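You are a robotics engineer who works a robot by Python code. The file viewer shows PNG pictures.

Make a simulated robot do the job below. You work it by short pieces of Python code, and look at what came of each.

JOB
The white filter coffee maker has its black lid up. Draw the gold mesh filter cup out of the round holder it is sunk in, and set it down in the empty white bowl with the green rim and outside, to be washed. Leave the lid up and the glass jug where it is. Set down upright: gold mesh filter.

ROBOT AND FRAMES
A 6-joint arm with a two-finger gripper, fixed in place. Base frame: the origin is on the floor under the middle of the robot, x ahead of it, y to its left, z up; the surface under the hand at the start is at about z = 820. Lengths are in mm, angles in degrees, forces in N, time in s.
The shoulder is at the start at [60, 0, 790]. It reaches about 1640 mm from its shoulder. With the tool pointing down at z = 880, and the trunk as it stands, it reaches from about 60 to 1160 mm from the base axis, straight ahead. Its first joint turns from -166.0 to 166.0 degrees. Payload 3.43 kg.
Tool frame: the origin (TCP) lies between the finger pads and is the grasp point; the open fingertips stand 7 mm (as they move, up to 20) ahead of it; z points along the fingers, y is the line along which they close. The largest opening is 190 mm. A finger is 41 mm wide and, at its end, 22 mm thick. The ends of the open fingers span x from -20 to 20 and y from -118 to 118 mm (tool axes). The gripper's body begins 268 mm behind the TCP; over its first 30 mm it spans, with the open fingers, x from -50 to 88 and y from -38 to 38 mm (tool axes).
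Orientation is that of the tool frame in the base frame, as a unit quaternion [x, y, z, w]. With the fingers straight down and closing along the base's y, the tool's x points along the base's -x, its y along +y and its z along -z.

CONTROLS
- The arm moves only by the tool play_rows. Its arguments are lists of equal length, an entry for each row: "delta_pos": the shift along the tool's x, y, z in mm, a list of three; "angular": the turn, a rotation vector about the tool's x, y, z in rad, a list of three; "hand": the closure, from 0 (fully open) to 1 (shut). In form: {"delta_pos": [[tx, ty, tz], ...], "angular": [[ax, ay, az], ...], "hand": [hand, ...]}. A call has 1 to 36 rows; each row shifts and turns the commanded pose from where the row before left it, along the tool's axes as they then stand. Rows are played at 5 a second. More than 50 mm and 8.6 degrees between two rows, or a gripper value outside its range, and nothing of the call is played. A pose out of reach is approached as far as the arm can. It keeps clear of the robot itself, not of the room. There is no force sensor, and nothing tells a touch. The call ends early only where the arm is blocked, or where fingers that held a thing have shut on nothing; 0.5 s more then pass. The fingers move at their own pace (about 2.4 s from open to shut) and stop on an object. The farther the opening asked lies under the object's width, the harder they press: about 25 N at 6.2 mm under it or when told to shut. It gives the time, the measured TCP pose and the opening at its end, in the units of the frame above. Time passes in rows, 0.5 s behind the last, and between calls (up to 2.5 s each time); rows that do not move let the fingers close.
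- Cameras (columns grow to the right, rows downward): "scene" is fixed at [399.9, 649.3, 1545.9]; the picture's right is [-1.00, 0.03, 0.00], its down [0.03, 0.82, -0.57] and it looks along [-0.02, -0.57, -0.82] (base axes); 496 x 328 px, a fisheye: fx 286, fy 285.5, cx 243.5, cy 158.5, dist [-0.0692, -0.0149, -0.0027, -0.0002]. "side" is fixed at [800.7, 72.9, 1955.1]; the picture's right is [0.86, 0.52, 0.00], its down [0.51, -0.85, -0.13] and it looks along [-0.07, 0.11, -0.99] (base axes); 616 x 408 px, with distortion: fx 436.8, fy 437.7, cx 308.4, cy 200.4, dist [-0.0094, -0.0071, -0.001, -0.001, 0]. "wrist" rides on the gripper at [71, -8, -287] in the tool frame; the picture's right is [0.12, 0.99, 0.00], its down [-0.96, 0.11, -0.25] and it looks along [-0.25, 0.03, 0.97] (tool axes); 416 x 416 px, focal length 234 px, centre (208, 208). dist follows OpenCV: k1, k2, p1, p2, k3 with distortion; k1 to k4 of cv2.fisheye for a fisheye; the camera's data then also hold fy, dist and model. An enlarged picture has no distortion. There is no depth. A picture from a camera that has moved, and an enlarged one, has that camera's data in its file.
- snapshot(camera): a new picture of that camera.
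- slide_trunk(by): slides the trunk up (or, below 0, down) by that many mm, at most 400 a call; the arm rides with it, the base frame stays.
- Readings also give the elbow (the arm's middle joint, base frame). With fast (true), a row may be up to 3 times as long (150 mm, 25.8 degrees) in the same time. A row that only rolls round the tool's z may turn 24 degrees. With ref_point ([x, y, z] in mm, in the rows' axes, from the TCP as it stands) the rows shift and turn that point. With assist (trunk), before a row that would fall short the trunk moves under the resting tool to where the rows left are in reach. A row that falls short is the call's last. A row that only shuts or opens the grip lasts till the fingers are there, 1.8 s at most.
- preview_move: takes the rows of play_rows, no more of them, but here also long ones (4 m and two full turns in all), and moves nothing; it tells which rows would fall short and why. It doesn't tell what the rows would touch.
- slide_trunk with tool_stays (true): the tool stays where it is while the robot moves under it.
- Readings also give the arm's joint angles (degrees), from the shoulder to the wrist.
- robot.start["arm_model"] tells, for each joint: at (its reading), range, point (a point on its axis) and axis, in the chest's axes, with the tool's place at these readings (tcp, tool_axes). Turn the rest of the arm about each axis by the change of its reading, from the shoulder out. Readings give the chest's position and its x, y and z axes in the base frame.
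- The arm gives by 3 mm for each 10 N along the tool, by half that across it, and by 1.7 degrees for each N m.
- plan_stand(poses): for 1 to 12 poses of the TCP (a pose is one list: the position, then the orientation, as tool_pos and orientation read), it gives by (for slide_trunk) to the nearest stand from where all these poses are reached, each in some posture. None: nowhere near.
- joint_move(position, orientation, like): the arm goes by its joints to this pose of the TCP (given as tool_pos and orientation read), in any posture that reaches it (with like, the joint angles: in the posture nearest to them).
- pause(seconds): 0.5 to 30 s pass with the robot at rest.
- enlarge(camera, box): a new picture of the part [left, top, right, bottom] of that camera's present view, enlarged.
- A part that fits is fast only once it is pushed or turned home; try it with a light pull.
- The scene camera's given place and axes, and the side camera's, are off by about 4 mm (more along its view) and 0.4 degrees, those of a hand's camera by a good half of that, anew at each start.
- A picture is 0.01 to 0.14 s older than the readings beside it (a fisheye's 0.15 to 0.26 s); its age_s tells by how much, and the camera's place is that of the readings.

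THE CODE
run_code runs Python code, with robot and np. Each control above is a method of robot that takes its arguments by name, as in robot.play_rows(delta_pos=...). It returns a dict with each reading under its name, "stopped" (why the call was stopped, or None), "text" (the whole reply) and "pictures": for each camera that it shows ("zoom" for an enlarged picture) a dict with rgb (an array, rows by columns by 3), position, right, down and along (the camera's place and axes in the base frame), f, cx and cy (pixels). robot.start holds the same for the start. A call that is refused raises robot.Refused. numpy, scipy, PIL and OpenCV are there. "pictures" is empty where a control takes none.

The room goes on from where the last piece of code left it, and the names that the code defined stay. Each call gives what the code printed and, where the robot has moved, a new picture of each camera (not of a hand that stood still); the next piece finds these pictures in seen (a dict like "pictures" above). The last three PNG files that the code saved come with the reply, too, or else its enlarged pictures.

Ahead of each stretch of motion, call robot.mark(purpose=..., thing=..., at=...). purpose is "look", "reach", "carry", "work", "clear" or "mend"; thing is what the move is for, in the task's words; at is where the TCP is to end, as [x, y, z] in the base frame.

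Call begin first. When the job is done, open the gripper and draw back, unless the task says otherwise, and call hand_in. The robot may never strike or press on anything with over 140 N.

Request:
begin()

```text
The code runs in /workdir/runs/start0.
time: 0.0
tool_pos: [509.3, 295.5, 1295.6]
orientation: [0.0, 1.0, 0.0, 0.0]
finger_gap: 189.8
joint angles: [-33.4, 1.9, 0.0, 68.7, 0.0, 109.4, 33.4]
elbow: [118.3, 44.5, 1492.2]
trunk travel left (down, up): [-165.0, 75.0]
chest position: [0.4, 0.3, 790.9]
chest axes: [[1.0, -0.0004, 0.0], [0.0004, 1.0, -0.0001], [0.0, 0.0001, 1.0]]
at 0 s; pictures: scene, wrist, side
```

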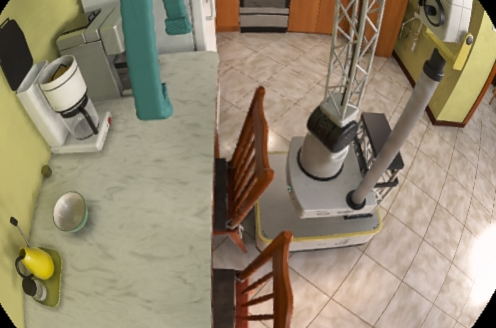

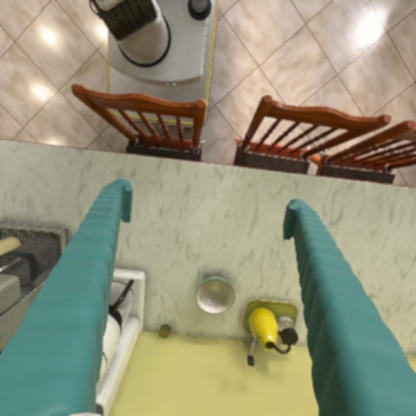

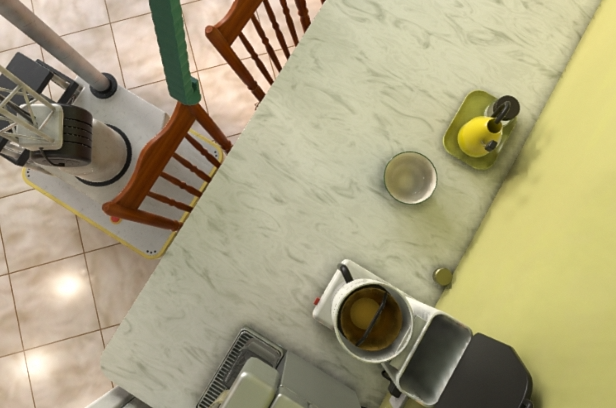

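```python
from PIL import Image
import json
print({k:(v if k not in('pictures',) else None) for k,v in robot.start.items()})
z1=robot.enlarge(camera="side",box=[320,265,430,375])
z2=robot.enlarge(camera="scene",box=[10,40,120,160])
z3=robot.enlarge(camera="side",box=[370,135,455,220])
for z in (z1,z2,z3):
    p=z['pictures']['zoom']; print({k:(v if k!='rgb' else v.shape) for k,v in p.items()})
```

```text
{'stopped': None, 'text': 'time: 0.0\ntool_pos: [509.3, 295.5, 1295.6]\norientation: [0.0, 1.0, 0.0, 0.0]\nfinger_gap: 189.8\njoint angles: [-33.4, 1.9, 0.0, 68.7, 0.0, 109.4, 33.4]\nelbow: [118.3, 44.5, 1492.2]\ntrunk travel left (down, up): [-165.0, 75.0]\nchest position: [0.4, 0.3, 790.9]\nchest axes: [[1.0, -0.0004, 0.0], [0.0004, 1.0, -0.0001], [0.0, 0.0001, 1.0]]', 'time': 0.0, 'tool_pos': [509.3, 295.5, 1295.6], 'orientation': [0.0, 1.0, 0.0, 0.0], 'finger_gap': 189.8, 'joint angles': [-33.4, 1.9, 0.0, 68.7, 0.0, 109.4, 33.4], 'elbow': [118.3, 44.5, 1492.2], 'trunk travel left (down, up)': [-165.0, 75.0], 'chest position': [0.4, 0.3, 790.9], 'chest axes': [[1.0, -0.0004, 0.0], [0.0004, 1.0, -0.0001], [0.0, 0.0001, 1.0]], 'pictures': None, 'arm_model': {'at': [-33.37, 1.87, 0.0, 68.7, 0.0, 109.43, 33.39], 'range': [[-164.0, 164.0], [-84.0, 118.0], [0.0, 0.0], [2.0, 147.0], [-164.0, 164.0], [-115.0, 115.0], [-172.0, 172.0]], 'point': [[60.0, -0.1, -214.3], [60.0, -0.1, 0.1], [65.8, 3.7, 212.3], [119.0, 38.7, 705.8], [234.9, 115.0, 805.2], [509.3, 295.7, 921.2], [509.3, 295.7, 851.2]], 'axis': [[0.0, 0.0001, -1.0], [-0.5501, 0.8351, 0.0001], [0.0, 0.0, 0.0], [-0.5501, 0.8351, 0.0001], [0.7875, 0.5187, 0.3328], [-0.5501, 0.8351, 0.0], [0.0001, 0.0001, -1.0]], 'slides': [False, False, False, False, False, False, False], 'tcp': [509.3, 295.8, 506.2], 'tool_axes': [[-1.0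, 0.0003, -0.0001], [0.0003, 1.0, 0.0001], [0.0001, 0.0001, -1.0]]}}
{'position': array([ 800.7,   72.9, 1955.1]), 'right': array([0.8558, 0.5172, 0.    ]), 'down': array([ 0.5131, -0.849 , -0.1259]), 'along': array([-0.0651,  0.1078, -0.992 ]), 'f': 1622.0, 'cx': 59.5, 'cy': -239.5, 'age_s': 0.025, 'rgb': (411, 616, 3)}
{'position': array([ 399.9,  649.3, 1545.9]), 'right': array([-0.9995,  0.0316,  0.    ]), 'down': array([ 0.026 ,  0.8221, -0.5687]), 'along': array([-0.018 , -0.5684, -0.8226]), 'f': 531.9, 'cx': 744.8, 'cy': 435.1, 'age_s': 0.227, 'rgb': (496, 496, 3)}
{'position': array([ 800.7,   72.9, 1955.1]), 'right': array([0.8558, 0.5172, 0.    ]), 'down': array([ 0.5131, -0.849 , -0.1259]), 'along': array([-0.0651,  0.1078, -0.992 ]), 'f': 2112.0, 'cx': -196.4, 'cy': 315.7, 'age_s': 0.025, 'rgb': (411, 616, 3)}
at 0 s; pictures: 002_zoom.png, 003_zoom.png, 004_zoom.png
```

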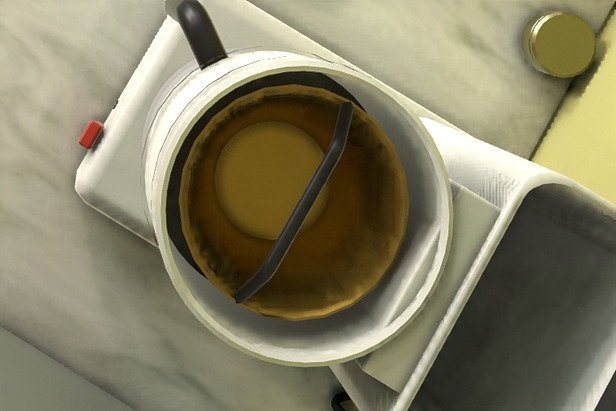

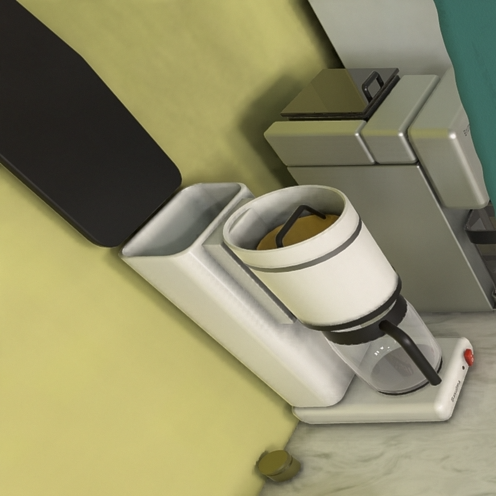

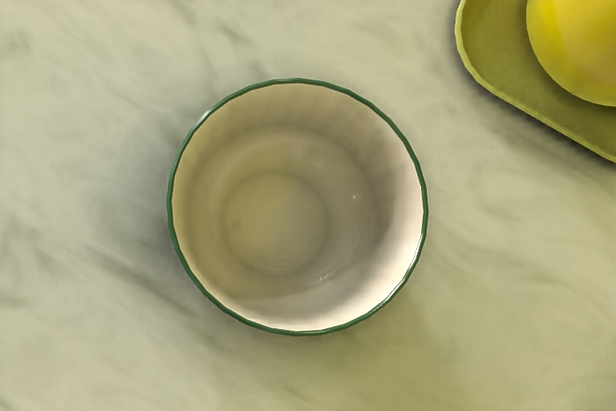

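```python
Z={}
def zoom(name,cam,box):
    r=robot.enlarge(camera=cam,box=box); p=r['pictures']['zoom']; Z[name]=p
    Image.fromarray(p['rgb']).save(name+'.png'); print(name,{k:(v if k!='rgb' else v.shape) for k,v in p.items() if k in('f','cx','cy','rgb')}); return p
Z['s1']=z1['pictures']['zoom'];Z['c1']=z2['pictures']['zoom'];Z['sb']=z3['pictures']['zoom']
zoom('c2','scene',[36,50,86,100])
zoom('cb','scene',[45,185,97,237])
zoom('s2','side',[335,283,405,353])
```

```text
c2 {'f': 1204.8, 'cx': 1275.1, 'cy': 726.6, 'rgb': (496, 496, 3)}
cb {'f': 1418.3, 'cx': 1316.9, 'cy': -87.4, 'rgb': (496, 496, 3)}
s2 {'f': 2552.3, 'cx': -53.2, 'cy': -482.4, 'rgb': (411, 616, 3)}
at 0 s; pictures: c2.png, cb.png, s2.png
```

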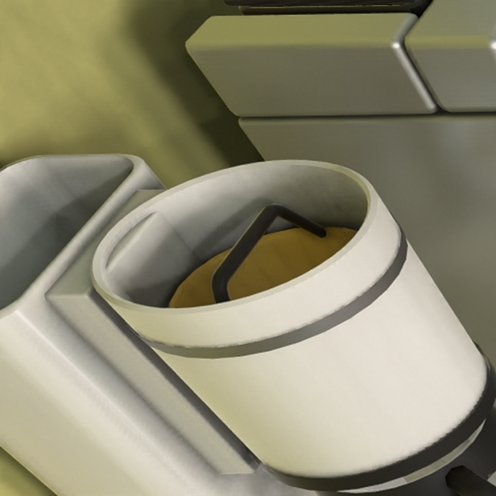

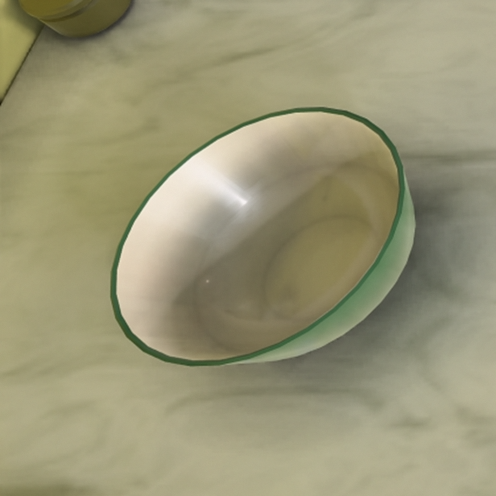

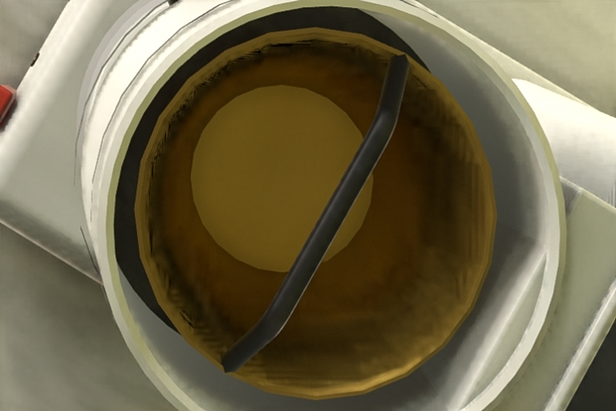

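```python
def ray(p,u,v):
    d=np.array(p['along'])+np.array(p['right'])*(u-p['cx'])/p['f']+np.array(p['down'])*(v-p['cy'])/p['f']
    return np.array(p['position'],float),d/np.linalg.norm(d)
def tri(*obs):
    A=np.zeros((3,3));b=np.zeros(3);R=[]
    for p,u,v in obs:
        o,d=ray(p,u,v);M=np.eye(3)-np.outer(d,d);A+=M;b+=M@o;R.append((o,M))
    x=np.linalg.solve(A,b);return x.round(1),[round(float(np.linalg.norm(M@(x-o))),1) for o,M in R]
def onz(p,u,v,z):
    o,d=ray(p,u,v);return o+d*(z-o[2])/d[2]
def proj(p,X):
    X=np.atleast_2d(X)-np.array(p['position']);z=X@np.array(p['along'])
    return np.c_[p['cx']+p['f']*(X@np.array(p['right']))/z,p['cy']+p['f']*(X@np.array(p['down']))/z]
print('far end',tri((Z['s2'],230,367),(Z['c2'],323,233)))
print('far knee',tri((Z['s2'],270,328),(Z['c2'],273,210)))
print('near knee',tri((Z['s2'],386,118),(Z['c2'],220,280)))
from scipy.optimize import least_squares
def fitcircle(obs,x0):
    def res(x):
        r=[]
        for p,pts in obs:
            for u,v in pts:
                q=onz(p,u,v,x[2]);r.append(np.hypot(q[0]-x[0],q[1]-x[1])-x[3])
        return r
    s=least_squares(res,x0);return s.x.round(1),np.round(s.fun,1)
print('holder rim outer',fitcircle([(Z['s1'],[(300,58),(453,210),(310,366),(158,200),(410,103),(200,315)]),(Z['c2'],[(92,267),(300,160),(377,200),(200,311),(190,180),(300,283),(130,305)])],[1000,-20,1100,70]))
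print('bowl rim',fitcircle([(Z['sb'],[(295,78),(428,205),(300,336),(167,205),(390,115),(205,298)]),(Z['cb'],[(111,290),(320,107),(404,190),(200,366),(200,147),(320,322)])],[950,300,880,70]))
print('filter rim',fitcircle([(Z['s2'],[(310,28),(496,215),(320,399),(135,215),(445,85)]),(Z['c2'],[(168,305),(200,266),(240,245),(300,228),(345,227)])],[1000,-20,1100,70]))
print('bowl bottom',fitcircle([(Z['sb'],[(275,173),(327,225),(275,277),(223,225)]),(Z['cb'],[(266,285),(300,235),(345,216),(285,318)])],[950,300,830,30]))
```

```text
far end (array([ 959. ,  -25.4, 1116.6]), [5.4, 5.4])
far knee (array([ 959.3,   -5.1, 1145. ]), [4.0, 4.0])
near knee (array([ 956. ,   66.9, 1148.7]), [6.0, 6.0])
holder rim outer (array([ 956. ,   32.7, 1155.4,   71.1]), array([-0.3,  5.7,  2.6, -6.2,  4.6, -3.7, -6.1,  2.5,  4.6, -1.1, -0.1,
        3.2, -5.6]))
bowl rim (array([914.4, 367.7, 883.7,  67.2]), array([-0.2,  4.5,  0.9, -4.5,  4.4, -1.6, -5.8,  3.2,  3.8, -3.4, -1.2,
       -0.2]))
filter rim (array([ 958. ,   31.3, 1119.5,   58.2]), array([-0.7,  3.9, -0.1, -5.2,  3. , -5.3, -2.3, -1. ,  2.7,  5. ]))
bowl bottom (array([915.8, 366.2, 829.7,  27.2]), array([ 2.6,  5.3,  0.6, -3.5, -4.8, -1.9,  4.3, -2.6]))
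at 0 s; pictures: none, as the robot has not moved
```

```python
zoom('wb','wrist',[180,260,250,330])
zoom('w0','wrist',[60,240,200,416])
print({k:v for k,v in Z['wb'].items() if k!='rgb'})
zoom('c3','scene',[0,10,140,160])
```

```text
wb {'f': 1387.6, 'cx': 166.4, 'cy': -309.0, 'rgb': (416, 416, 3)}
w0 {'f': 551.9, 'cx': 392.4, 'cy': -75.6, 'rgb': (416, 416, 3)}
{'position': array([ 437.2,  287.1, 1582.8]), 'right': array([-0.1193,  0.9929, -0.0013]), 'down': array([0.9623, 0.1159, 0.2463]), 'along': array([ 0.2447,  0.0281, -0.9692]), 'f': 1387.6, 'cx': 166.4, 'cy': -309.0, 'age_s': 0.04}
c3 {'f': 230.4, 'cx': 494.0, 'cy': 494.0, 'rgb': (496, 496, 3)}
at 0 s; pictures: wb.png, w0.png, c3.png
```

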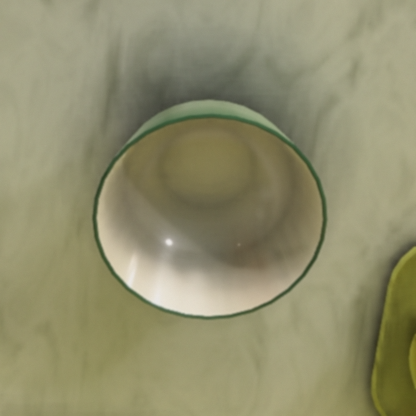

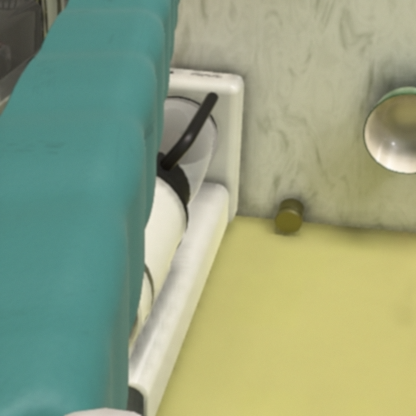

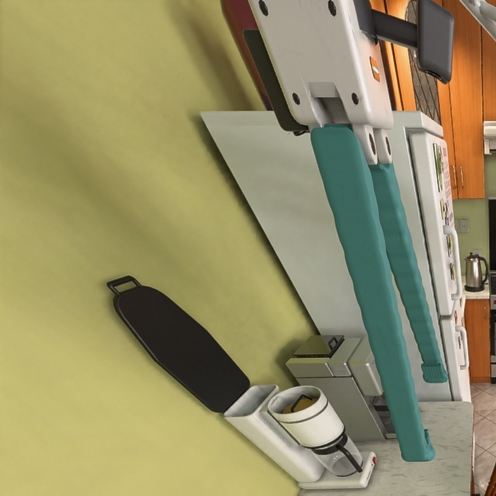

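```python
from scipy.spatial.transform import Rotation as Rot, Slerp
bp={'sb':[(295,78),(428,205),(300,336),(167,205),(390,115),(205,298)],'cb':[(111,290),(320,107),(404,190),(200,366),(200,147),(320,322)],'wb':[(93,218),(327,215),(210,114),(210,319),(128,145),(292,143),(127,291),(293,288)]}
def circ_at(p,pts,z):
    Q=np.array([onz(p,u,v,z)[:2] for u,v in pts]);A=np.c_[2*Q,np.ones(len(Q))];s=np.linalg.lstsq(A,(Q**2).sum(1),rcond=None)[0]
    return np.round([s[0],s[1],np.sqrt(s[2]+s[0]**2+s[1]**2)],1)
for z in (875,883,890):
    print(z,{k:circ_at(Z[k],v,z) for k,v in bp.items()})
print('filter rim',circ_at(Z['s2'],[(310,28),(496,215),(320,399),(135,215),(445,85)],1118))
for z in (1040,1030,1020): print('filter bottom',z,circ_at(Z['s2'],[(282,85),(191,178),(282,272),(373,180)],z))
R0=Rot.from_matrix(np.array([[0,1,0],[1,0,0],[0,0,-1]]).T)
def tilt(deg): return Rot.from_euler('y',-deg,degrees=True)*R0
print(tilt(8).as_matrix().round(2))
for t in (0,5,8,12):
    try: print(t,robot.plan_stand(poses=[[957,31,1215,*R0.as_quat()],[957,31,1146,*R0.as_quat()],[945,31,1295,*tilt(t).as_quat()],[914,367,945,*R0.as_quat()]])['text'])
    except Exception as e: print(t,e)
```

```text
875 {'sb': array([919.5, 372. ,  68.2]), 'cb': array([917.2, 360.8,  67.4]), 'wb': array([928. , 370.6,  68.2])}
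883 {'sb': array([918.6, 369.8,  67.7]), 'cb': array([911. , 364.2,  66.6]), 'wb': array([922.5, 369.6,  67.4])}
890 {'sb': array([917.9, 367.9,  67.3]), 'cb': array([905.6, 367.3,  65.9]), 'wb': array([917.6, 368.8,  66.7])}
filter rim [962.3  33.5  57.8]
filter bottom 1040 [961.5  33.6  31.9]
filter bottom 1030 [963.3  33.2  32.2]
filter bottom 1020 [965.   32.8  32.6]
[[ 0.    0.99  0.14]
 [ 1.    0.    0.  ]
 [ 0.    0.14 -0.99]]
0 by: None
5 by: None
8 by: None
12 by: None
at 0 s; pictures: scene, wrist, side
```

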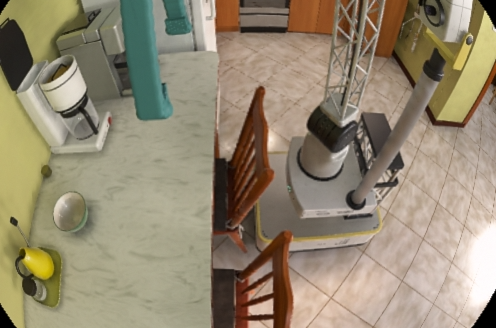

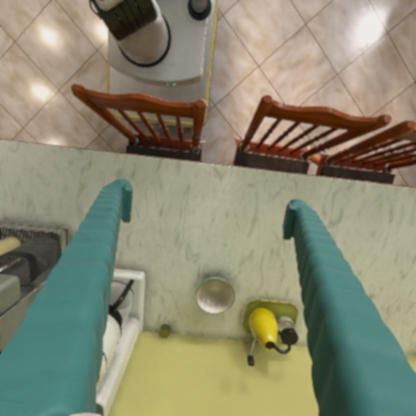

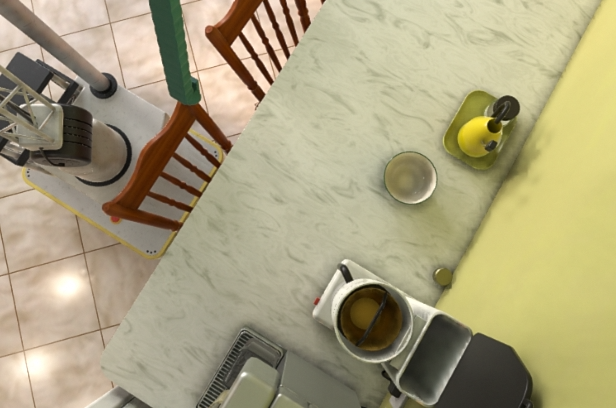

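```python
for name,pos in [('pre',[958,32,1200]),('grasp',[958,32,1146]),('lift',[950,32,1295]),('over',[917,368,1060]),('place',[917,368,945])]:
    out=[]
    for t in (0,5,10,15,20,25):
        r=robot.plan_stand(poses=[[*pos,*tilt(t).as_quat()]]);out.append((t,r['by']))
    print(name,out)
```

```text
pre [(0, None), (5, None), (10, None), (15, 0.0), (20, 0.0), (25, 0.0)]
grasp [(0, None), (5, 0.0), (10, 0.0), (15, 0.0), (20, 0.0), (25, 0.0)]
lift [(0, None), (5, None), (10, None), (15, None), (20, None), (25, 0.0)]
over [(0, 0.0), (5, 0.0), (10, 0.0), (15, 0.0), (20, 0.0), (25, 0.0)]
place [(0, 0.0), (5, 0.0), (10, 0.0), (15, 0.0), (20, 0.0), (25, 0.0)]
at 0 s; pictures: scene, wrist, side
```

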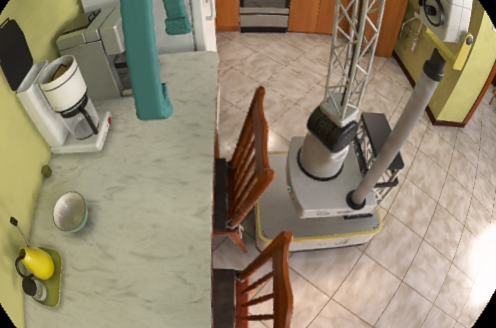

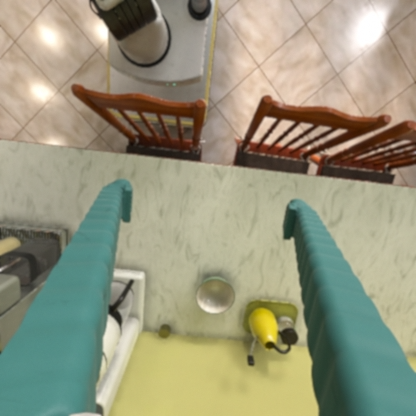

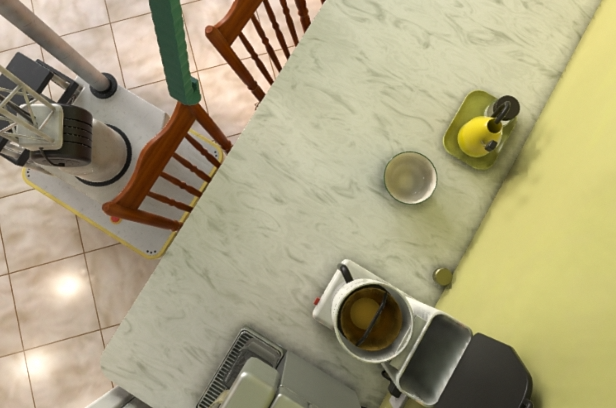

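```python
L1=709.2;L2=514.6
def ik(pos,t,sh):
    w=np.array(pos,float)-415*tilt(t).apply([0,0,1]);r=np.hypot(w[0]-60.4,w[1]);h=w[2]-sh;d=np.hypot(r,h)
    if d>L1+L2: return None
    el=np.degrees(np.arctan2(h,r));a=np.degrees(np.arccos((d*d+L1**2-L2**2)/(2*d*L1)));b=np.degrees(np.arccos((d*d+L2**2-L1**2)/(2*d*L2)))
    up=90-(el+a);fo=90-(el-b)
    j2=up-5.71+1.87; j4=fo-65.26+70.57-j2
    return [round(x,1) for x in (d,j2,j4,180-t-j2-j4)]
for name,pos in [('pre',[958,32,1200]),('grasp',[958,32,1146]),('lift',[945,32,1292])]:
    for t in (0,5,8,10,12,15): print(name,t,ik(pos,t,789.4),ik(pos,t,789.4+73))
state=dict(robot.start)
def rows_for(way,p0=None,q0=None):
    p=np.array(state['tool_pos'] if p0 is None else p0,float);R=Rot.from_quat(state['orientation']) if q0 is None else q0
    D=[];A=[];H=[]
    for P,Q,h in way:
        D.append(R.inv().apply(np.array(P)-p).tolist());A.append((R.inv()*Q).as_rotvec().tolist());H.append(float(h));p=np.array(P,float);R=Q
    return dict(delta_pos=D,angular=A,hand=H)
for t in (5,8,10,12,15):
    r=robot.preview_move(**rows_for([([958,32,1200-73],tilt(4),.78),([958,32,1146-73],tilt(0),.78),([945,32,1292-73],tilt(t),.78)]));print(t,r['text'])
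```

```text
pre 0 [np.float64(1220.0), np.float64(39.7), np.float64(18.3), np.float64(122.0)] [np.float64(1171.8), np.float64(32.0), np.float64(43.1), np.float64(104.9)]
pre 5 [np.float64(1192.5), np.float64(31.4), np.float64(35.5), np.float64(108.1)] [np.float64(1143.3), np.float64(27.4), np.float64(51.5), np.float64(96.0)]
pre 8 [np.float64(1175.3), np.float64(28.1), np.float64(41.9), np.float64(102.0)] [np.float64(1125.5), np.float64(25.0), np.float64(56.0), np.float64(91.0)]
pre 10 [np.float64(1163.5), np.float64(26.1), np.float64(45.7), np.float64(98.1)] [np.float64(1113.3), np.float64(23.4), np.float64(58.9), np.float64(87.7)]
pre 12 [np.float64(1151.5), np.float64(24.3), np.float64(49.3), np.float64(94.5)] [np.float64(1101.0), np.float64(21.9), np.float64(61.7), np.float64(84.4)]
pre 15 [np.float64(1133.1), np.float64(21.7), np.float64(54.2), np.float64(89.2)] [np.float64(1082.0), np.float64(19.8), np.float64(65.6), np.float64(79.6)]
grasp 0 [np.float64(1184.1), np.float64(33.1), np.float64(38.8), np.float64(108.1)] [np.float64(1137.9), np.float64(30.0), np.float64(52.9), np.float64(97.0)]
grasp 5 [np.float64(1155.9), np.float64(28.2), np.float64(48.0), np.float64(98.8)] [np.float64(1108.6), np.float64(26.1), np.float64(60.0), np.float64(88.9)]
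grasp 8 [np.float64(1138.2), np.float64(25.6), np.float64(52.8), np.float64(93.6)] [np.float64(1090.3), np.float64(23.9), np.float64(63.9), np.float64(84.2)]
grasp 10 [np.float64(1126.1), np.float64(23.9), np.float64(55.9), np.float64(90.2)] [np.float64(1077.9), np.float64(22.5), np.float64(66.5), np.float64(81.0)]
grasp 12 [np.float64(1113.9), np.float64(22.4), np.float64(58.8), np.float64(86.9)] [np.float64(1065.2), np.float64(21.1), np.float64(69.0), np.float64(77.9)]
grasp 15 [np.float64(1095.1), np.float64(20.1), np.float64(62.9), np.float64(82.0)] [np.float64(1045.9), np.float64(19.2), np.float64(72.6), np.float64(73.2)]
lift 0 None [np.float64(1223.5), np.float64(41.4), np.float64(11.8), np.float64(126.8)]
lift 5 None [np.float64(1196.5), np.float64(31.1), np.float64(33.7), np.float64(110.2)]
lift 8 None [np.float64(1179.5), np.float64(27.6), np.float64(40.5), np.float64(103.9)]
lift 10 [np.float64(1221.4), np.float64(34.8), np.float64(16.5), np.float64(118.7)] [np.float64(1167.9), np.float64(25.6), np.float64(44.4), np.float64(100.1)]
lift 12 [np.float64(1209.9), np.float64(30.1), np.float64(26.7), np.float64(111.2)] [np.float64(1156.0), np.float64(23.7), np.float64(48.0), np.float64(96.4)]
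lift 15 [np.float64(1192.2), np.float64(25.8), np.float64(35.6), np.float64(103.6)] [np.float64(1137.9), np.float64(21.0), np.float64(52.9), np.float64(91.0)]
5 every row is in reach
8 every row is in reach
10 every row is in reach
12 every row is in reach
15 every row is in reach
at 0 s; pictures: scene, wrist, side
```

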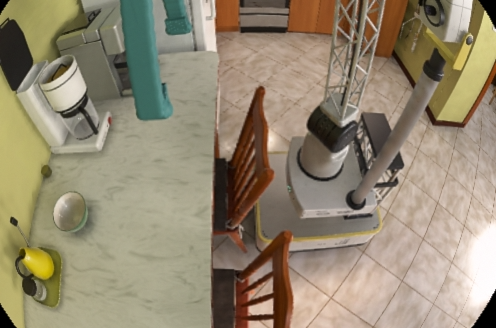

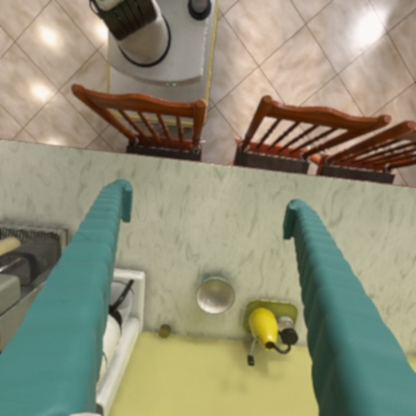

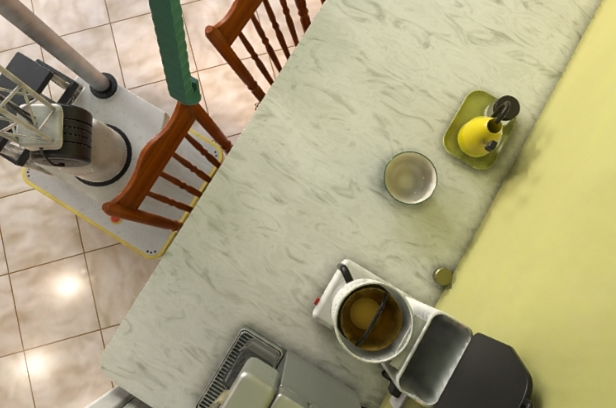

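```python
a=onz(Z['s2'],270,328,1148);b=onz(Z['s2'],386,118,1148);print(a,b)
yaw=np.degrees(np.arctan2(-(b-a)[0],(b-a)[1]));print('yaw',yaw)
def ori(t=0,y=None): return Rot.from_euler('z',yaw if y is None else y,degrees=True)*tilt(t)
def show(r):
    global state
    state=r;print(r['text'])
def seg(P0,Q0,h0,P1,Q1,h1,n,ease=True):
    S=Slerp([0,1],Rot.concatenate([Q0,Q1]));out=[]
    for i in range(1,n+1):
        s=i/n
        if ease: s=s*s*(3-2*s)
        out.append((np.array(P0,float)*(1-s)+np.array(P1,float)*s,S(min(s,1)),h0+(h1-h0)*s))
    return out
def cur(): return np.array(state['tool_pos'],float),Rot.from_quat(state['orientation'])
pre=[959,33,1205]
robot.mark(purpose="reach",thing="gold mesh filter cup",at=pre)
show(robot.slide_trunk(by=72,tool_stays=True))
rows=rows_for(seg(*cur(),0,pre,ori(0),.76,18))
pv=robot.preview_move(**rows);print(pv['text'])
if 'every row is in reach' in pv['text']:
    show(robot.play_rows(**rows))
    zoom('w1','wrist',[138,120,278,260])
    zoom('c4','scene',[30,30,100,100])
```

```text
[ 961.9587823    -2.39897579 1148.        ] [ 960.96961183   70.5947738  1148.        ]
yaw 0.7763928387520929
time: 1.7
tool_pos: [509.5, 296.0, 1295.6]
orientation: [0.0, 1.0, 0.0, 0.0]
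finger_gap: 189.8
joint angles: [-33.4, -0.3, 0.0, 79.5, 0.0, 100.8, 33.4]
elbow: [97.7, 21.6, 1566.8]
trunk travel left (down, up): [-237.0, 3.0]
chest position: [0.1, 0.7, 860.4]
chest axes: [[1.0, 0.0, 0.0], [0.0, 1.0, -0.0001], [0.0, 0.0001, 1.0]]
every row is in reach
time: 5.8
tool_pos: [959.1, 33.2, 1205.8]
orientation: [0.703, 0.712, 0.001, 0.002]
finger_gap: 46.7
joint angles: [-2.1, 32.4, 0.0, 41.4, -0.2, 106.0, 91.3]
elbow: [480.0, 17.1, 1432.9]
joints allow a turn about the tool's z of: [80.0, -260.0]
trunk travel left (down, up): [-237.0, 3.0]
chest position: [0.1, 0.7, 860.5]
chest axes: [[1.0, 0.0, 0.0], [0.0, 1.0, -0.0001], [0.0, 0.0001, 1.0]]
w1 {'f': 693.8, 'cx': 208.0, 'cy': 261.5, 'rgb': (416, 416, 3)}
c4 {'f': 819.2, 'cx': 965.6, 'cy': 634.8, 'rgb': (496, 496, 3)}
at 6 s; pictures: scene, wrist, side, w1.png, c4.png
```

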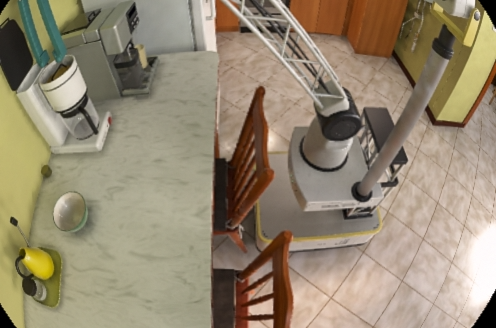

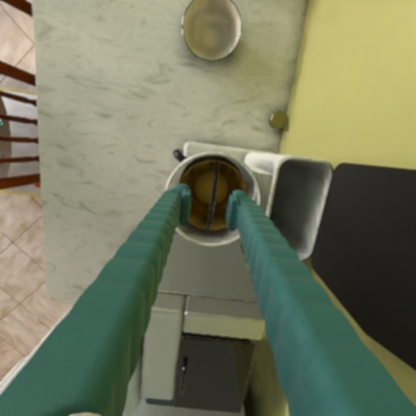

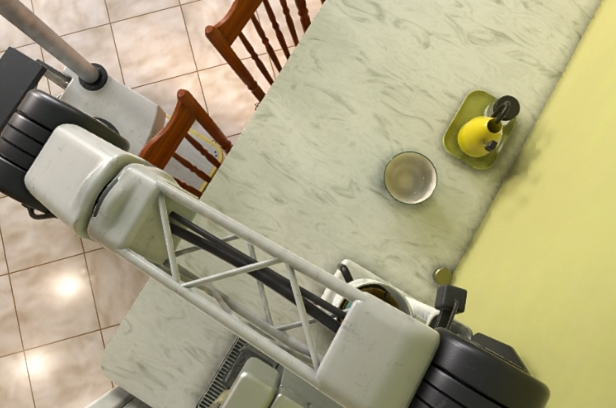

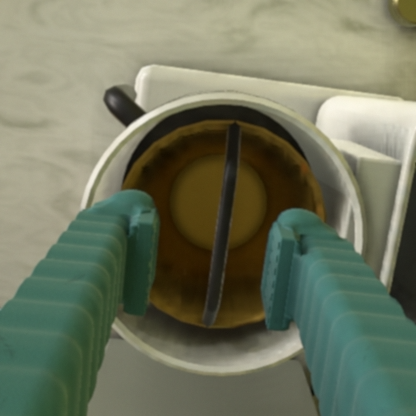

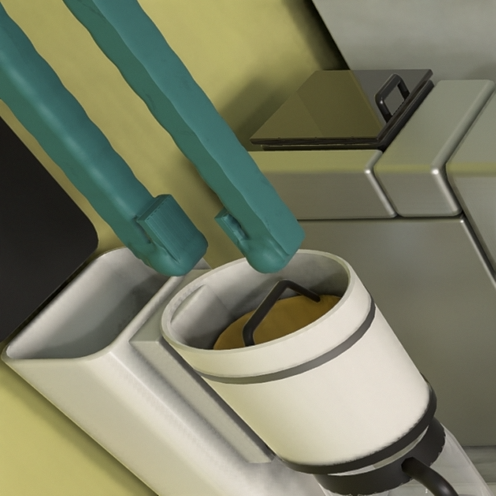

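```python
zoom('w2','wrist',[170,153,254,237])
zoom('wb2','wrist',[176,0,246,70])
W=Z['w1']
print('end+y',tri((W,234,125),(Z['s2'],400,59)))
print('end-y',tri((W,208,323),(Z['s2'],230,367)), tri((W,208,323),(Z['c2'],323,233)))
print('holder',[ (z,circ_at(W,[(225,91),(82,205),(367,240),(225,375),(130,130),(325,135),(130,346)],z),circ_at(Z['s1'],[(300,58),(453,210),(310,366),(158,200),(410,103),(200,315)],z)) for z in (1150,1155,1160,1165)])
p,R=cur()
print('tcp px',proj(W,p),proj(W,p+R.apply([0,23.3,0])),proj(W,p+R.apply([0,-23.3,0])))
print('scene',proj(Z['c4'],[p,p+R.apply([0,23.3,0]),p+R.apply([0,23.3,19]),p+R.apply([20,23.3,19]),p+R.apply([-20,23.3,19])]))
```

```text
w2 {'f': 1156.3, 'cx': 188.2, 'cy': 272.4, 'rgb': (416, 416, 3)}
wb2 {'f': 1387.6, 'cx': 190.2, 'cy': 1236.1, 'rgb': (416, 416, 3)}
end+y (array([ 965.4,   86.9, 1103.7]), [2.6, 2.6])
end-y (array([ 964.4,  -22.9, 1123.3]), [2.6, 2.6]) (array([ 964. ,  -32.7, 1110.5]), [4.8, 4.8])
holder [(1150, array([967. ,  28.7,  73. ]), array([963. ,  34.7,  71.9])), (1155, array([966.8,  29.8,  71.9]), array([962. ,  35. ,  71.5])), (1160, array([966.5,  30.9,  70.9]), array([961. ,  35.2,  71. ])), (1165, array([966.3,  32. ,  69.8]), array([960. ,  35.5,  70.6]))]
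tcp px [[208.46880877 258.70068767]] [[262.73644654 265.07044312]] [[153.97147037 252.30397073]]
scene [[201.24673152 240.27089999]
 [169.62685967 240.89429972]
 [189.13403169 264.51719568]
 [176.17831124 279.39646644]
 [201.63509034 250.16009086]]
at 6 s; pictures: w2.png, wb2.png
```

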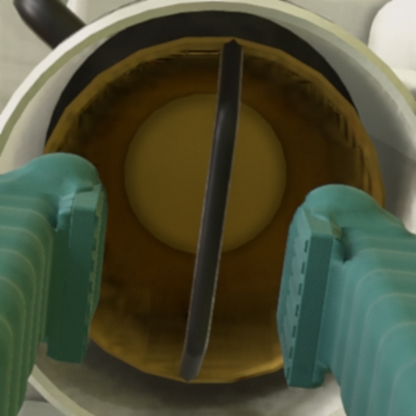

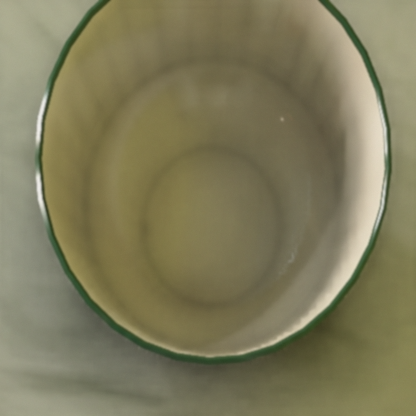

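```python
P1,R1=cur();Ps=np.array(robot.start['tool_pos']);Rs=Rot.from_quat(robot.start['orientation'])
def adj(p,d,Rt=None):
    t=d[:3];r=np.radians(d[3:6])
    if Rt is not None: t=Rt.apply(t);r=Rt.apply(r)
    Q=Rot.from_rotvec(r);q=dict(p);q['position']=np.array(p['position'])+t
    for k in('right','down','along'):q[k]=Q.apply(p[k])
    return q
def res(x):
    dc,ds,dw=x[0:6],x[6:12],x[12:18];hold=x[18:22];bowl=x[22:26];fr=x[26:30];zt,hl,yw=x[30:33];zb,rb=x[33:35];bz,br=x[35:37]
    C=lambda n:adj(Z[n],dc);S=lambda n:adj(Z[n],ds);W1=lambda n:adj(Z[n],dw,R1);W0=lambda n:adj(Z[n],dw,Rs)
    r=list(dc/np.array([3,3,3,.3,.3,.3]))+list(ds/np.array([3,3,4,.3,.3,.3]))+list(dw/np.array([1.6,1.6,2.4,.17,.17,.17]))
    def circ(p,pts,c,s=0.8):
        for u,v in pts:
            q=onz(p,u,v,c[2]);r.append((np.hypot(q[0]-c[0],q[1]-c[1])-c[3])/s)
    circ(S('s1'),[(300,58),(453,210),(310,366),(158,200),(410,103),(200,315)],hold)
    circ(C('c2'),[(92,267),(300,160),(377,200),(200,311),(190,180),(300,283),(130,305)],hold,1.5)
    circ(W1('w1'),[(225,91),(82,205),(367,240),(225,375),(130,130),(325,135),(130,346)],hold,1.2)
    circ(S('sb'),bp['sb'],bowl);circ(C('cb'),bp['cb'],bowl);circ(W0('wb'),bp['wb'],bowl)
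    circ(W1('wb2'),[(36,160),(391,160),(215,363),(90,308),(335,305),(90,10),(340,10)],bowl)
    circ(S('s2'),[(310,28),(496,215),(320,399),(135,215),(445,85)],fr)
    circ(C('c2'),[(168,305),(200,266),(240,245),(300,228),(345,227)],fr,1.5)
    circ(W1('w2'),[(215,37),(384,200),(210,383),(48,165),(330,88),(110,72)],fr)
    fb=[fr[0],fr[1],zb,rb]
    circ(S('s2'),[(282,85),(191,178),(282,272),(373,180)],fb);circ(W1('w2'),[(205,93),(125,173),(286,173),(200,253)],fb)
    bb=[bowl[0],bowl[1],bz,br]
    circ(S('sb'),[(275,173),(327,225),(275,277),(223,225)],bb,1.5);circ(C('cb'),[(266,285),(300,235),(345,216),(285,318)],bb,2);circ(W1('wb2'),[(143,225),(281,225),(212,147),(212,303)],bb,1.5)
    e=np.array([-np.sin(np.radians(yw)),np.cos(np.radians(yw)),0]);c=np.array([fr[0],fr[1],zt])
    for p,X,uv in[(S('s2'),c+e*hl,(386,118)),(S('s2'),c-e*hl,(270,328)),(C('c2'),c+e*hl,(220,280)),(C('c2'),c-e*hl,(273,210)),(W1('w2'),c+e*hl,(228,110)),(W1('w2'),c-e*hl,(197,343))]:
        r+=list((proj(p,X)[0]-uv)/3)
    return r
x0=np.r_[np.zeros(18),963,32,1157,71,918,368,885,67,963,32,1118,58,1147,36,0,1030,32,828,27]
s=least_squares(res,x0);x=s.x
np.set_printoptions(suppress=True,precision=1)
print(x[:18].reshape(3,6));print('holder',x[18:22],'bowl',x[22:26],'frim',x[26:30],'bail',x[30:33],'fbot',x[33:35],'bowl bot',x[35:37]);print(np.abs(s.fun).max(),s.cost)
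print(np.sqrt(np.diag(np.linalg.inv(s.jac.T@s.jac)))[18:])
Wc=adj(Z['w2'],x[12:18],R1)
for uv in [(98,210),(83,362),(310,237),(288,385)]:
    print(uv,[R1.inv().apply(onz(w,*uv,P1[2]+18)-P1) for w in (Wc,Z['w2'])])
```

```text
[[ 2.4  1.9  1.6  0.1 -0.2  0.5]
 [ 1.9 -3.5 -0.6  0.  -0.1  0. ]
 [ 0.8 -1.2  0.8 -0.   0.   0.1]]
holder [ 965.4   31.7 1154.7   71.6] bowl [923.  368.2 879.3  67.6] frim [ 965.5   31.  1120.6   57.1] bail [1146.    36.4    0.9] fbot [1038.1   32. ] bowl bot [825.4  28.4]
2.2724548388614974 25.03766156258928
[1.3 1.  2.9 0.4 1.6 1.6 3.4 0.3 1.3 0.9 3.1 0.4 3.1 0.5 0.7 4.5 0.4 3.9
 0.5]
(98, 210) [array([ 17.1, -24.7, -18.1]), array([ 15.9, -23.5, -18.1])]
(83, 362) [array([-20.8, -24.6, -18.1]), array([-22.2, -23.4, -18.1])]
(310, 237) [array([ 16.6,  25.8, -17.9]), array([ 15.4,  27.1, -17.9])]
(288, 385) [array([-20.8,  25.8, -17.9]), array([-22.1,  27.2, -17.9])]
at 6 s; pictures: none, as the robot has not moved
```

```python
cal=x.copy()
g=np.array([965,31.5,1148.])
robot.mark(purpose="reach",thing="gold mesh filter cup",at=g.tolist())
way=seg(*cur(),.76,g,ori(0),.78,6)+[(g,ori(0),h) for h in (.85,.92,1,1,1)]
show(robot.play_rows(**rows_for(way)))
zoom('w3','wrist',[138,130,278,270])
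zoom('c5','scene',[30,40,100,110])
```

```text
time: 9.2
tool_pos: [965.9, 32.1, 1146.6]
orientation: [0.702, 0.712, -0.001, -0.002]
finger_gap: 3.8
joint angles: [-2.0, 31.2, 0.0, 50.5, 0.0, 98.5, 91.2]
elbow: [466.7, 15.0, 1439.9]
joints allow a turn about the tool's z of: [80.0, -260.0]
trunk travel left (down, up): [-237.0, 3.0]
chest position: [0.2, 0.7, 860.4]
chest axes: [[1.0, 0.0, -0.0001], [0.0, 1.0, -0.0001], [0.0001, 0.0001, 1.0]]
w3 {'f': 693.8, 'cx': 208.0, 'cy': 231.8, 'rgb': (416, 416, 3)}
c5 {'f': 860.4, 'cx': 985.9, 'cy': 604.8, 'rgb': (496, 496, 3)}
at 9 s; pictures: scene, wrist, side, w3.png, c5.png
```

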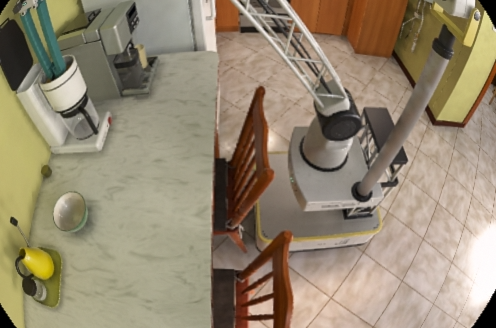

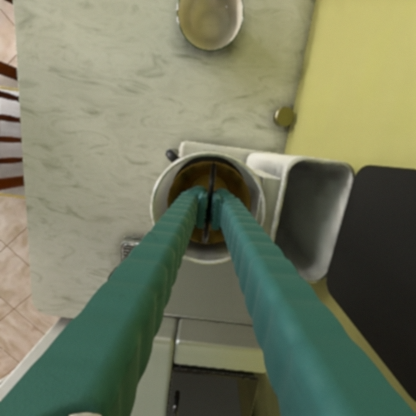

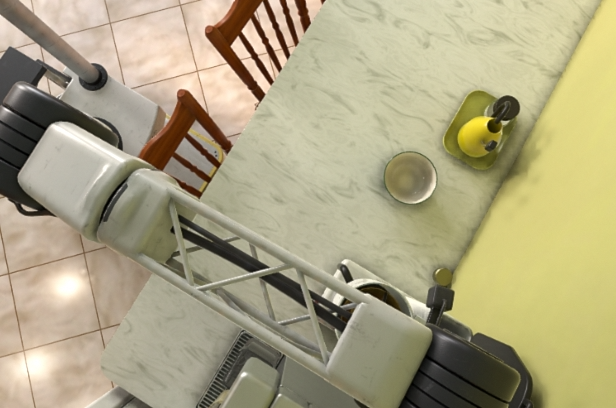

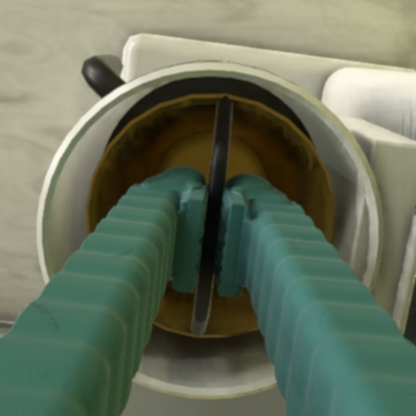

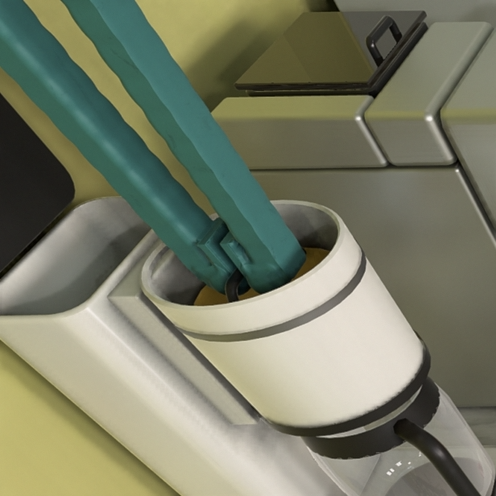

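```python
way=[]
n=14
for i in range(1,n+1):
    s_=i/n;s_=s_*s_*(3-2*s_);z=1147+(1290-1147)*s_
    u=np.clip((z-1195)/95,0,1)
    way.append((np.array([965.6-7*u,32,z]),ori(7.5*u),1))
print([ik(w[0],7.5*np.clip((w[0][2]-1195)/95,0,1),860)[3] for w in way])
rows=rows_for(way);pv=robot.preview_move(**rows);print(pv['text'])
if 'every row is in reach' in pv['text']:
    robot.mark(purpose="carry",thing="gold mesh filter cup",at=way[-1][0].tolist())
    show(robot.play_rows(**rows))
    zoom('w4','wrist',[138,130,278,270])
    zoom('c6','scene',[10,20,100,110])
```

```text
[np.float64(98.5), np.float64(99.3), np.float64(100.6), np.float64(102.3), np.float64(104.3), np.float64(105.4), np.float64(105.6), np.float64(105.7), np.float64(105.9), np.float64(106.2), np.float64(106.4), np.float64(106.6), np.float64(106.7), np.float64(106.7)]
every row is in reach
time: 12.3
tool_pos: [956.4, 30.8, 1290.6]
orientation: [0.7, 0.711, 0.047, 0.042]
finger_gap: 3.8
joint angles: [-1.9, 30.2, 0.0, 35.6, 0.1, 106.9, 91.2]
elbow: [457.3, 13.4, 1448.2]
joints allow a turn about the tool's z of: [80.0, -260.0]
trunk travel left (down, up): [-237.0, 3.0]
chest position: [0.2, 0.7, 860.4]
chest axes: [[1.0, 0.0, -0.0002], [0.0, 1.0, -0.0001], [0.0002, 0.0001, 1.0]]
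w4 {'f': 693.8, 'cx': 208.0, 'cy': 231.8, 'rgb': (416, 416, 3)}
c6 {'f': 525.0, 'cx': 794.8, 'cy': 534.5, 'rgb': (496, 496, 3)}
at 12 s; pictures: scene, wrist, side, w4.png, c6.png
```

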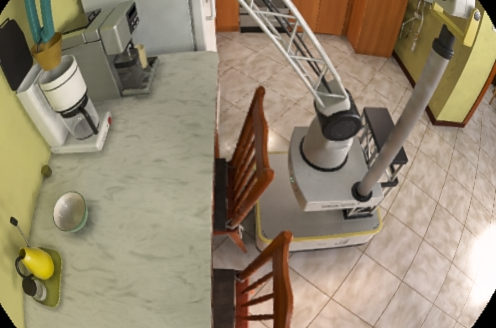

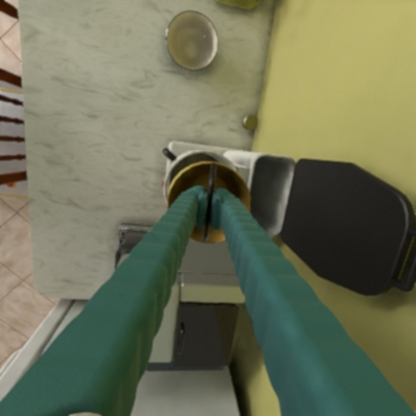

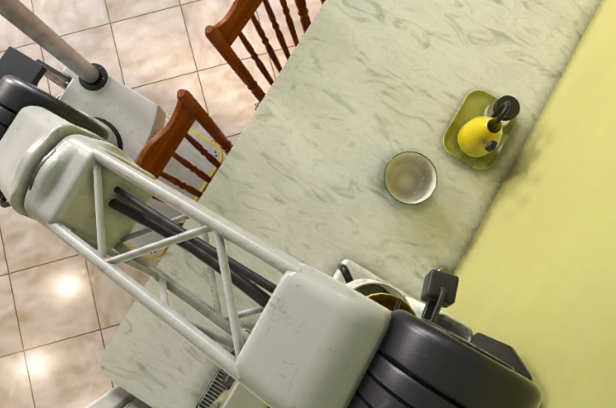

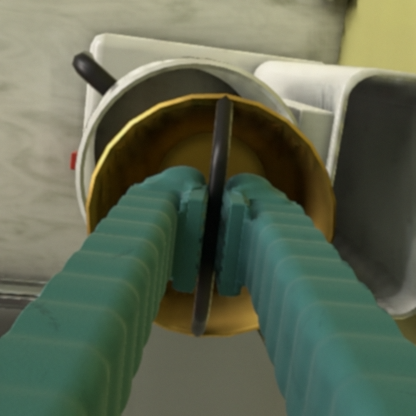

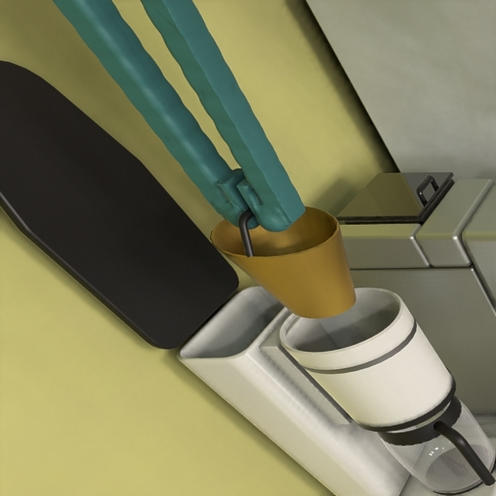

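```python
from PIL import ImageDraw
zoom('c7','scene',[25,28,80,83])
def ring(c,R,r): 
    a=np.linspace(0,2*np.pi,48);return c+R.apply(np.c_[r*np.cos(a),r*np.sin(a),0*a])
def overlay(name,cam,rings,k=2):
    im=Image.fromarray(cam['rgb']);im=im.resize((im.width*k,im.height*k),Image.LANCZOS);d=ImageDraw.Draw(im)
    for X,col in rings:
        for u,v in proj(cam,X)*k: d.ellipse([u-1.5,v-1.5,u+1.5,v+1.5],fill=col)
    im.save(name)
p,R=cur();C=adj(Z['c7'],cal[:6]);I=Rot.identity()
overlay('o1.png',C,[(ring(p+R.apply([0,0,26]),R,57),'red'),(ring(p+R.apply([0,0,110]),R,33.5),'blue'),(ring(cal[18:21],I,71.6),'lime')])
zoom('wb3','wrist',[155,4,229,78])
overlay('o2.png',adj(Z['wb3'],cal[12:18],R),[(ring(cal[22:25],I,67.6),'red'),(ring(np.r_[cal[22:24],cal[35]],I,28.4),'blue')])
```

```text
c7 {'f': 892.4, 'cx': 1112.5, 'cy': 723.4, 'rgb': (496, 496, 3)}
wb3 {'f': 1312.6, 'cx': 297.9, 'cy': 1146.8, 'rgb': (416, 416, 3)}
at 12 s; pictures: o1.png, wb3.png, o2.png
```

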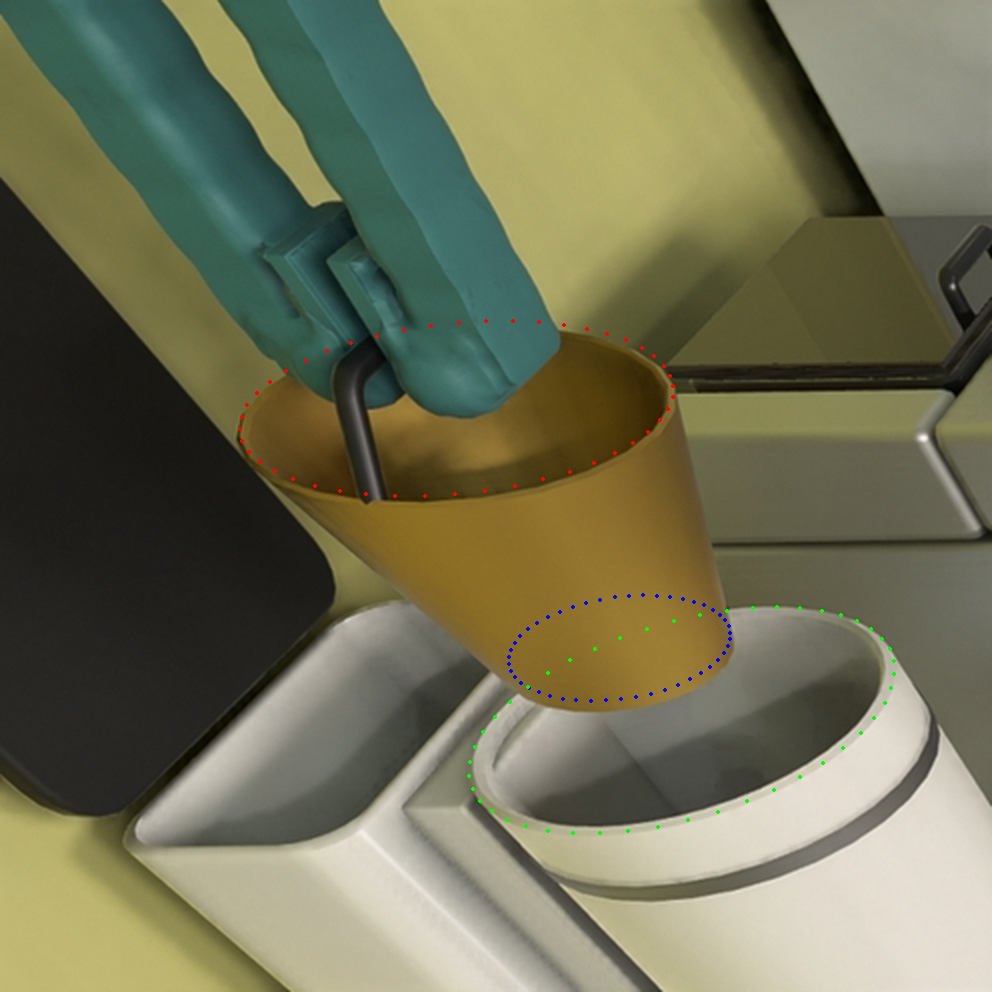

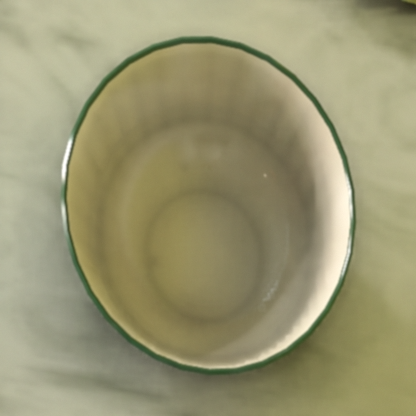

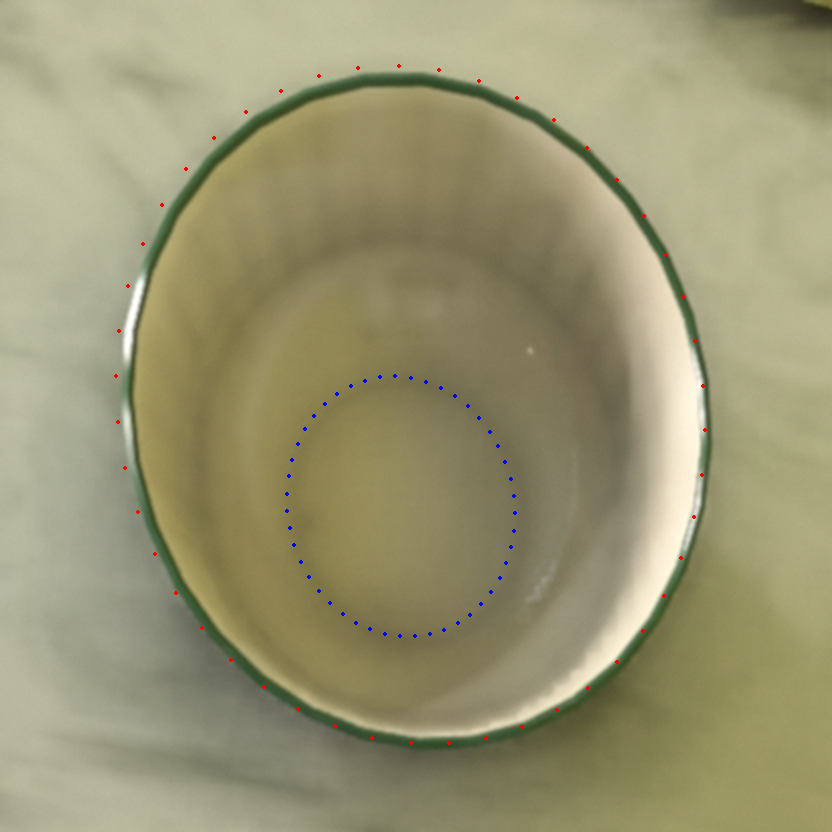

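```python
p,R=cur()
B=np.array([p,[915,260,1300],[923,368,1200],[923.5,368,990]])
way=[];n=20
for i in range(1,n+1):
    s_=i/n;s_=s_*s_*(3-2*s_)
    P=(1-s_)**3*B[0]+3*(1-s_)**2*s_*B[1]+3*(1-s_)*s_**2*B[2]+s_**3*B[3]
    t=7.5*np.clip((P[2]-1080)/(1290-1080),0,1)
    way.append((P,ori(t),1));print(P,round(t,1),ik(P,t,860)[3])
rows=rows_for(way);pv=robot.preview_move(**rows);print(pv['text'])
if 'every row is in reach' in pv['text']:
    robot.mark(purpose="carry",thing="gold mesh filter cup",at=[923.5,368,940])
    show(robot.play_rows(**rows))
    zoom('w5','wrist',[138,120,278,260])
    zoom('c8','scene',[25,160,105,240])
    p,R=cur()
    overlay('o1.png',adj(Z['c8'],cal[:6]),[(ring(p+R.apply([0,0,27]),R,57),'red'),(ring(p+R.apply([0,0,112]),R,33.5),'blue'),(ring(cal[22:25],I,67.6),'lime'),(ring(np.r_[cal[22:24],cal[35]],I,28.4),'cyan')])
```

```text
[ 955.5   35.8 1290.8] 7.5 106.5
[ 953.    49.8 1291.1] 7.5 106.3
[ 949.4   71.2 1291.1] 7.5 106.0
[ 945.    98.4 1290. ] 7.5 105.6
[ 940.4  129.4 1287. ] 7.4 105.2
[ 935.9  162.5 1281.4] 7.2 104.7
[ 931.9  196.  1272.5] 6.9 104.1
[ 928.6  228.4 1259.8] 6.4 103.3
[ 926.   258.5 1243.2] 5.8 102.2
[ 924.2  285.4 1222.6] 5.1 100.9
[ 923.2  308.4 1198.3] 4.2 99.4
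[ 922.7  327.3 1170.9] 3.2 97.7
[ 922.6  342.  1141.3] 2.2 95.9
[ 922.7  352.8 1110.7] 1.1 94.0
[ 922.9  360.  1080.4] 0.0 92.2
[ 923.2  364.5 1052. ] 0.0 88.9
[ 923.3  366.8 1027.1] 0.0 86.1
[ 923.4  367.7 1007.4] 0.0 84.0
[923.5 368.  994.6] 0.0 82.6
[923.5 368.  990. ] 0.0 82.1
every row is in reach
time: 16.5
tool_pos: [926.5, 368.1, 987.6]
orientation: [0.703, 0.711, 0.001, 0.001]
finger_gap: 3.8
joint angles: [-23.0, 33.1, 0.0, 65.0, 0.0, 81.8, 112.4]
elbow: [452.4, 167.3, 1430.0]
joints allow a turn about the tool's z of: [60.0, -280.0]
trunk travel left (down, up): [-237.0, 3.0]
chest position: [0.2, 0.8, 860.4]
chest axes: [[1.0, 0.0, -0.0002], [0.0, 1.0, -0.0003], [0.0002, 0.0003, 1.0]]
w5 {'f': 693.8, 'cx': 208.0, 'cy': 261.5, 'rgb': (416, 416, 3)}
c8 {'f': 867.1, 'cx': 961.5, 'cy': 65.5, 'rgb': (496, 496, 3)}
at 17 s; pictures: scene, wrist, side, w5.png, c8.png, o1.png
```

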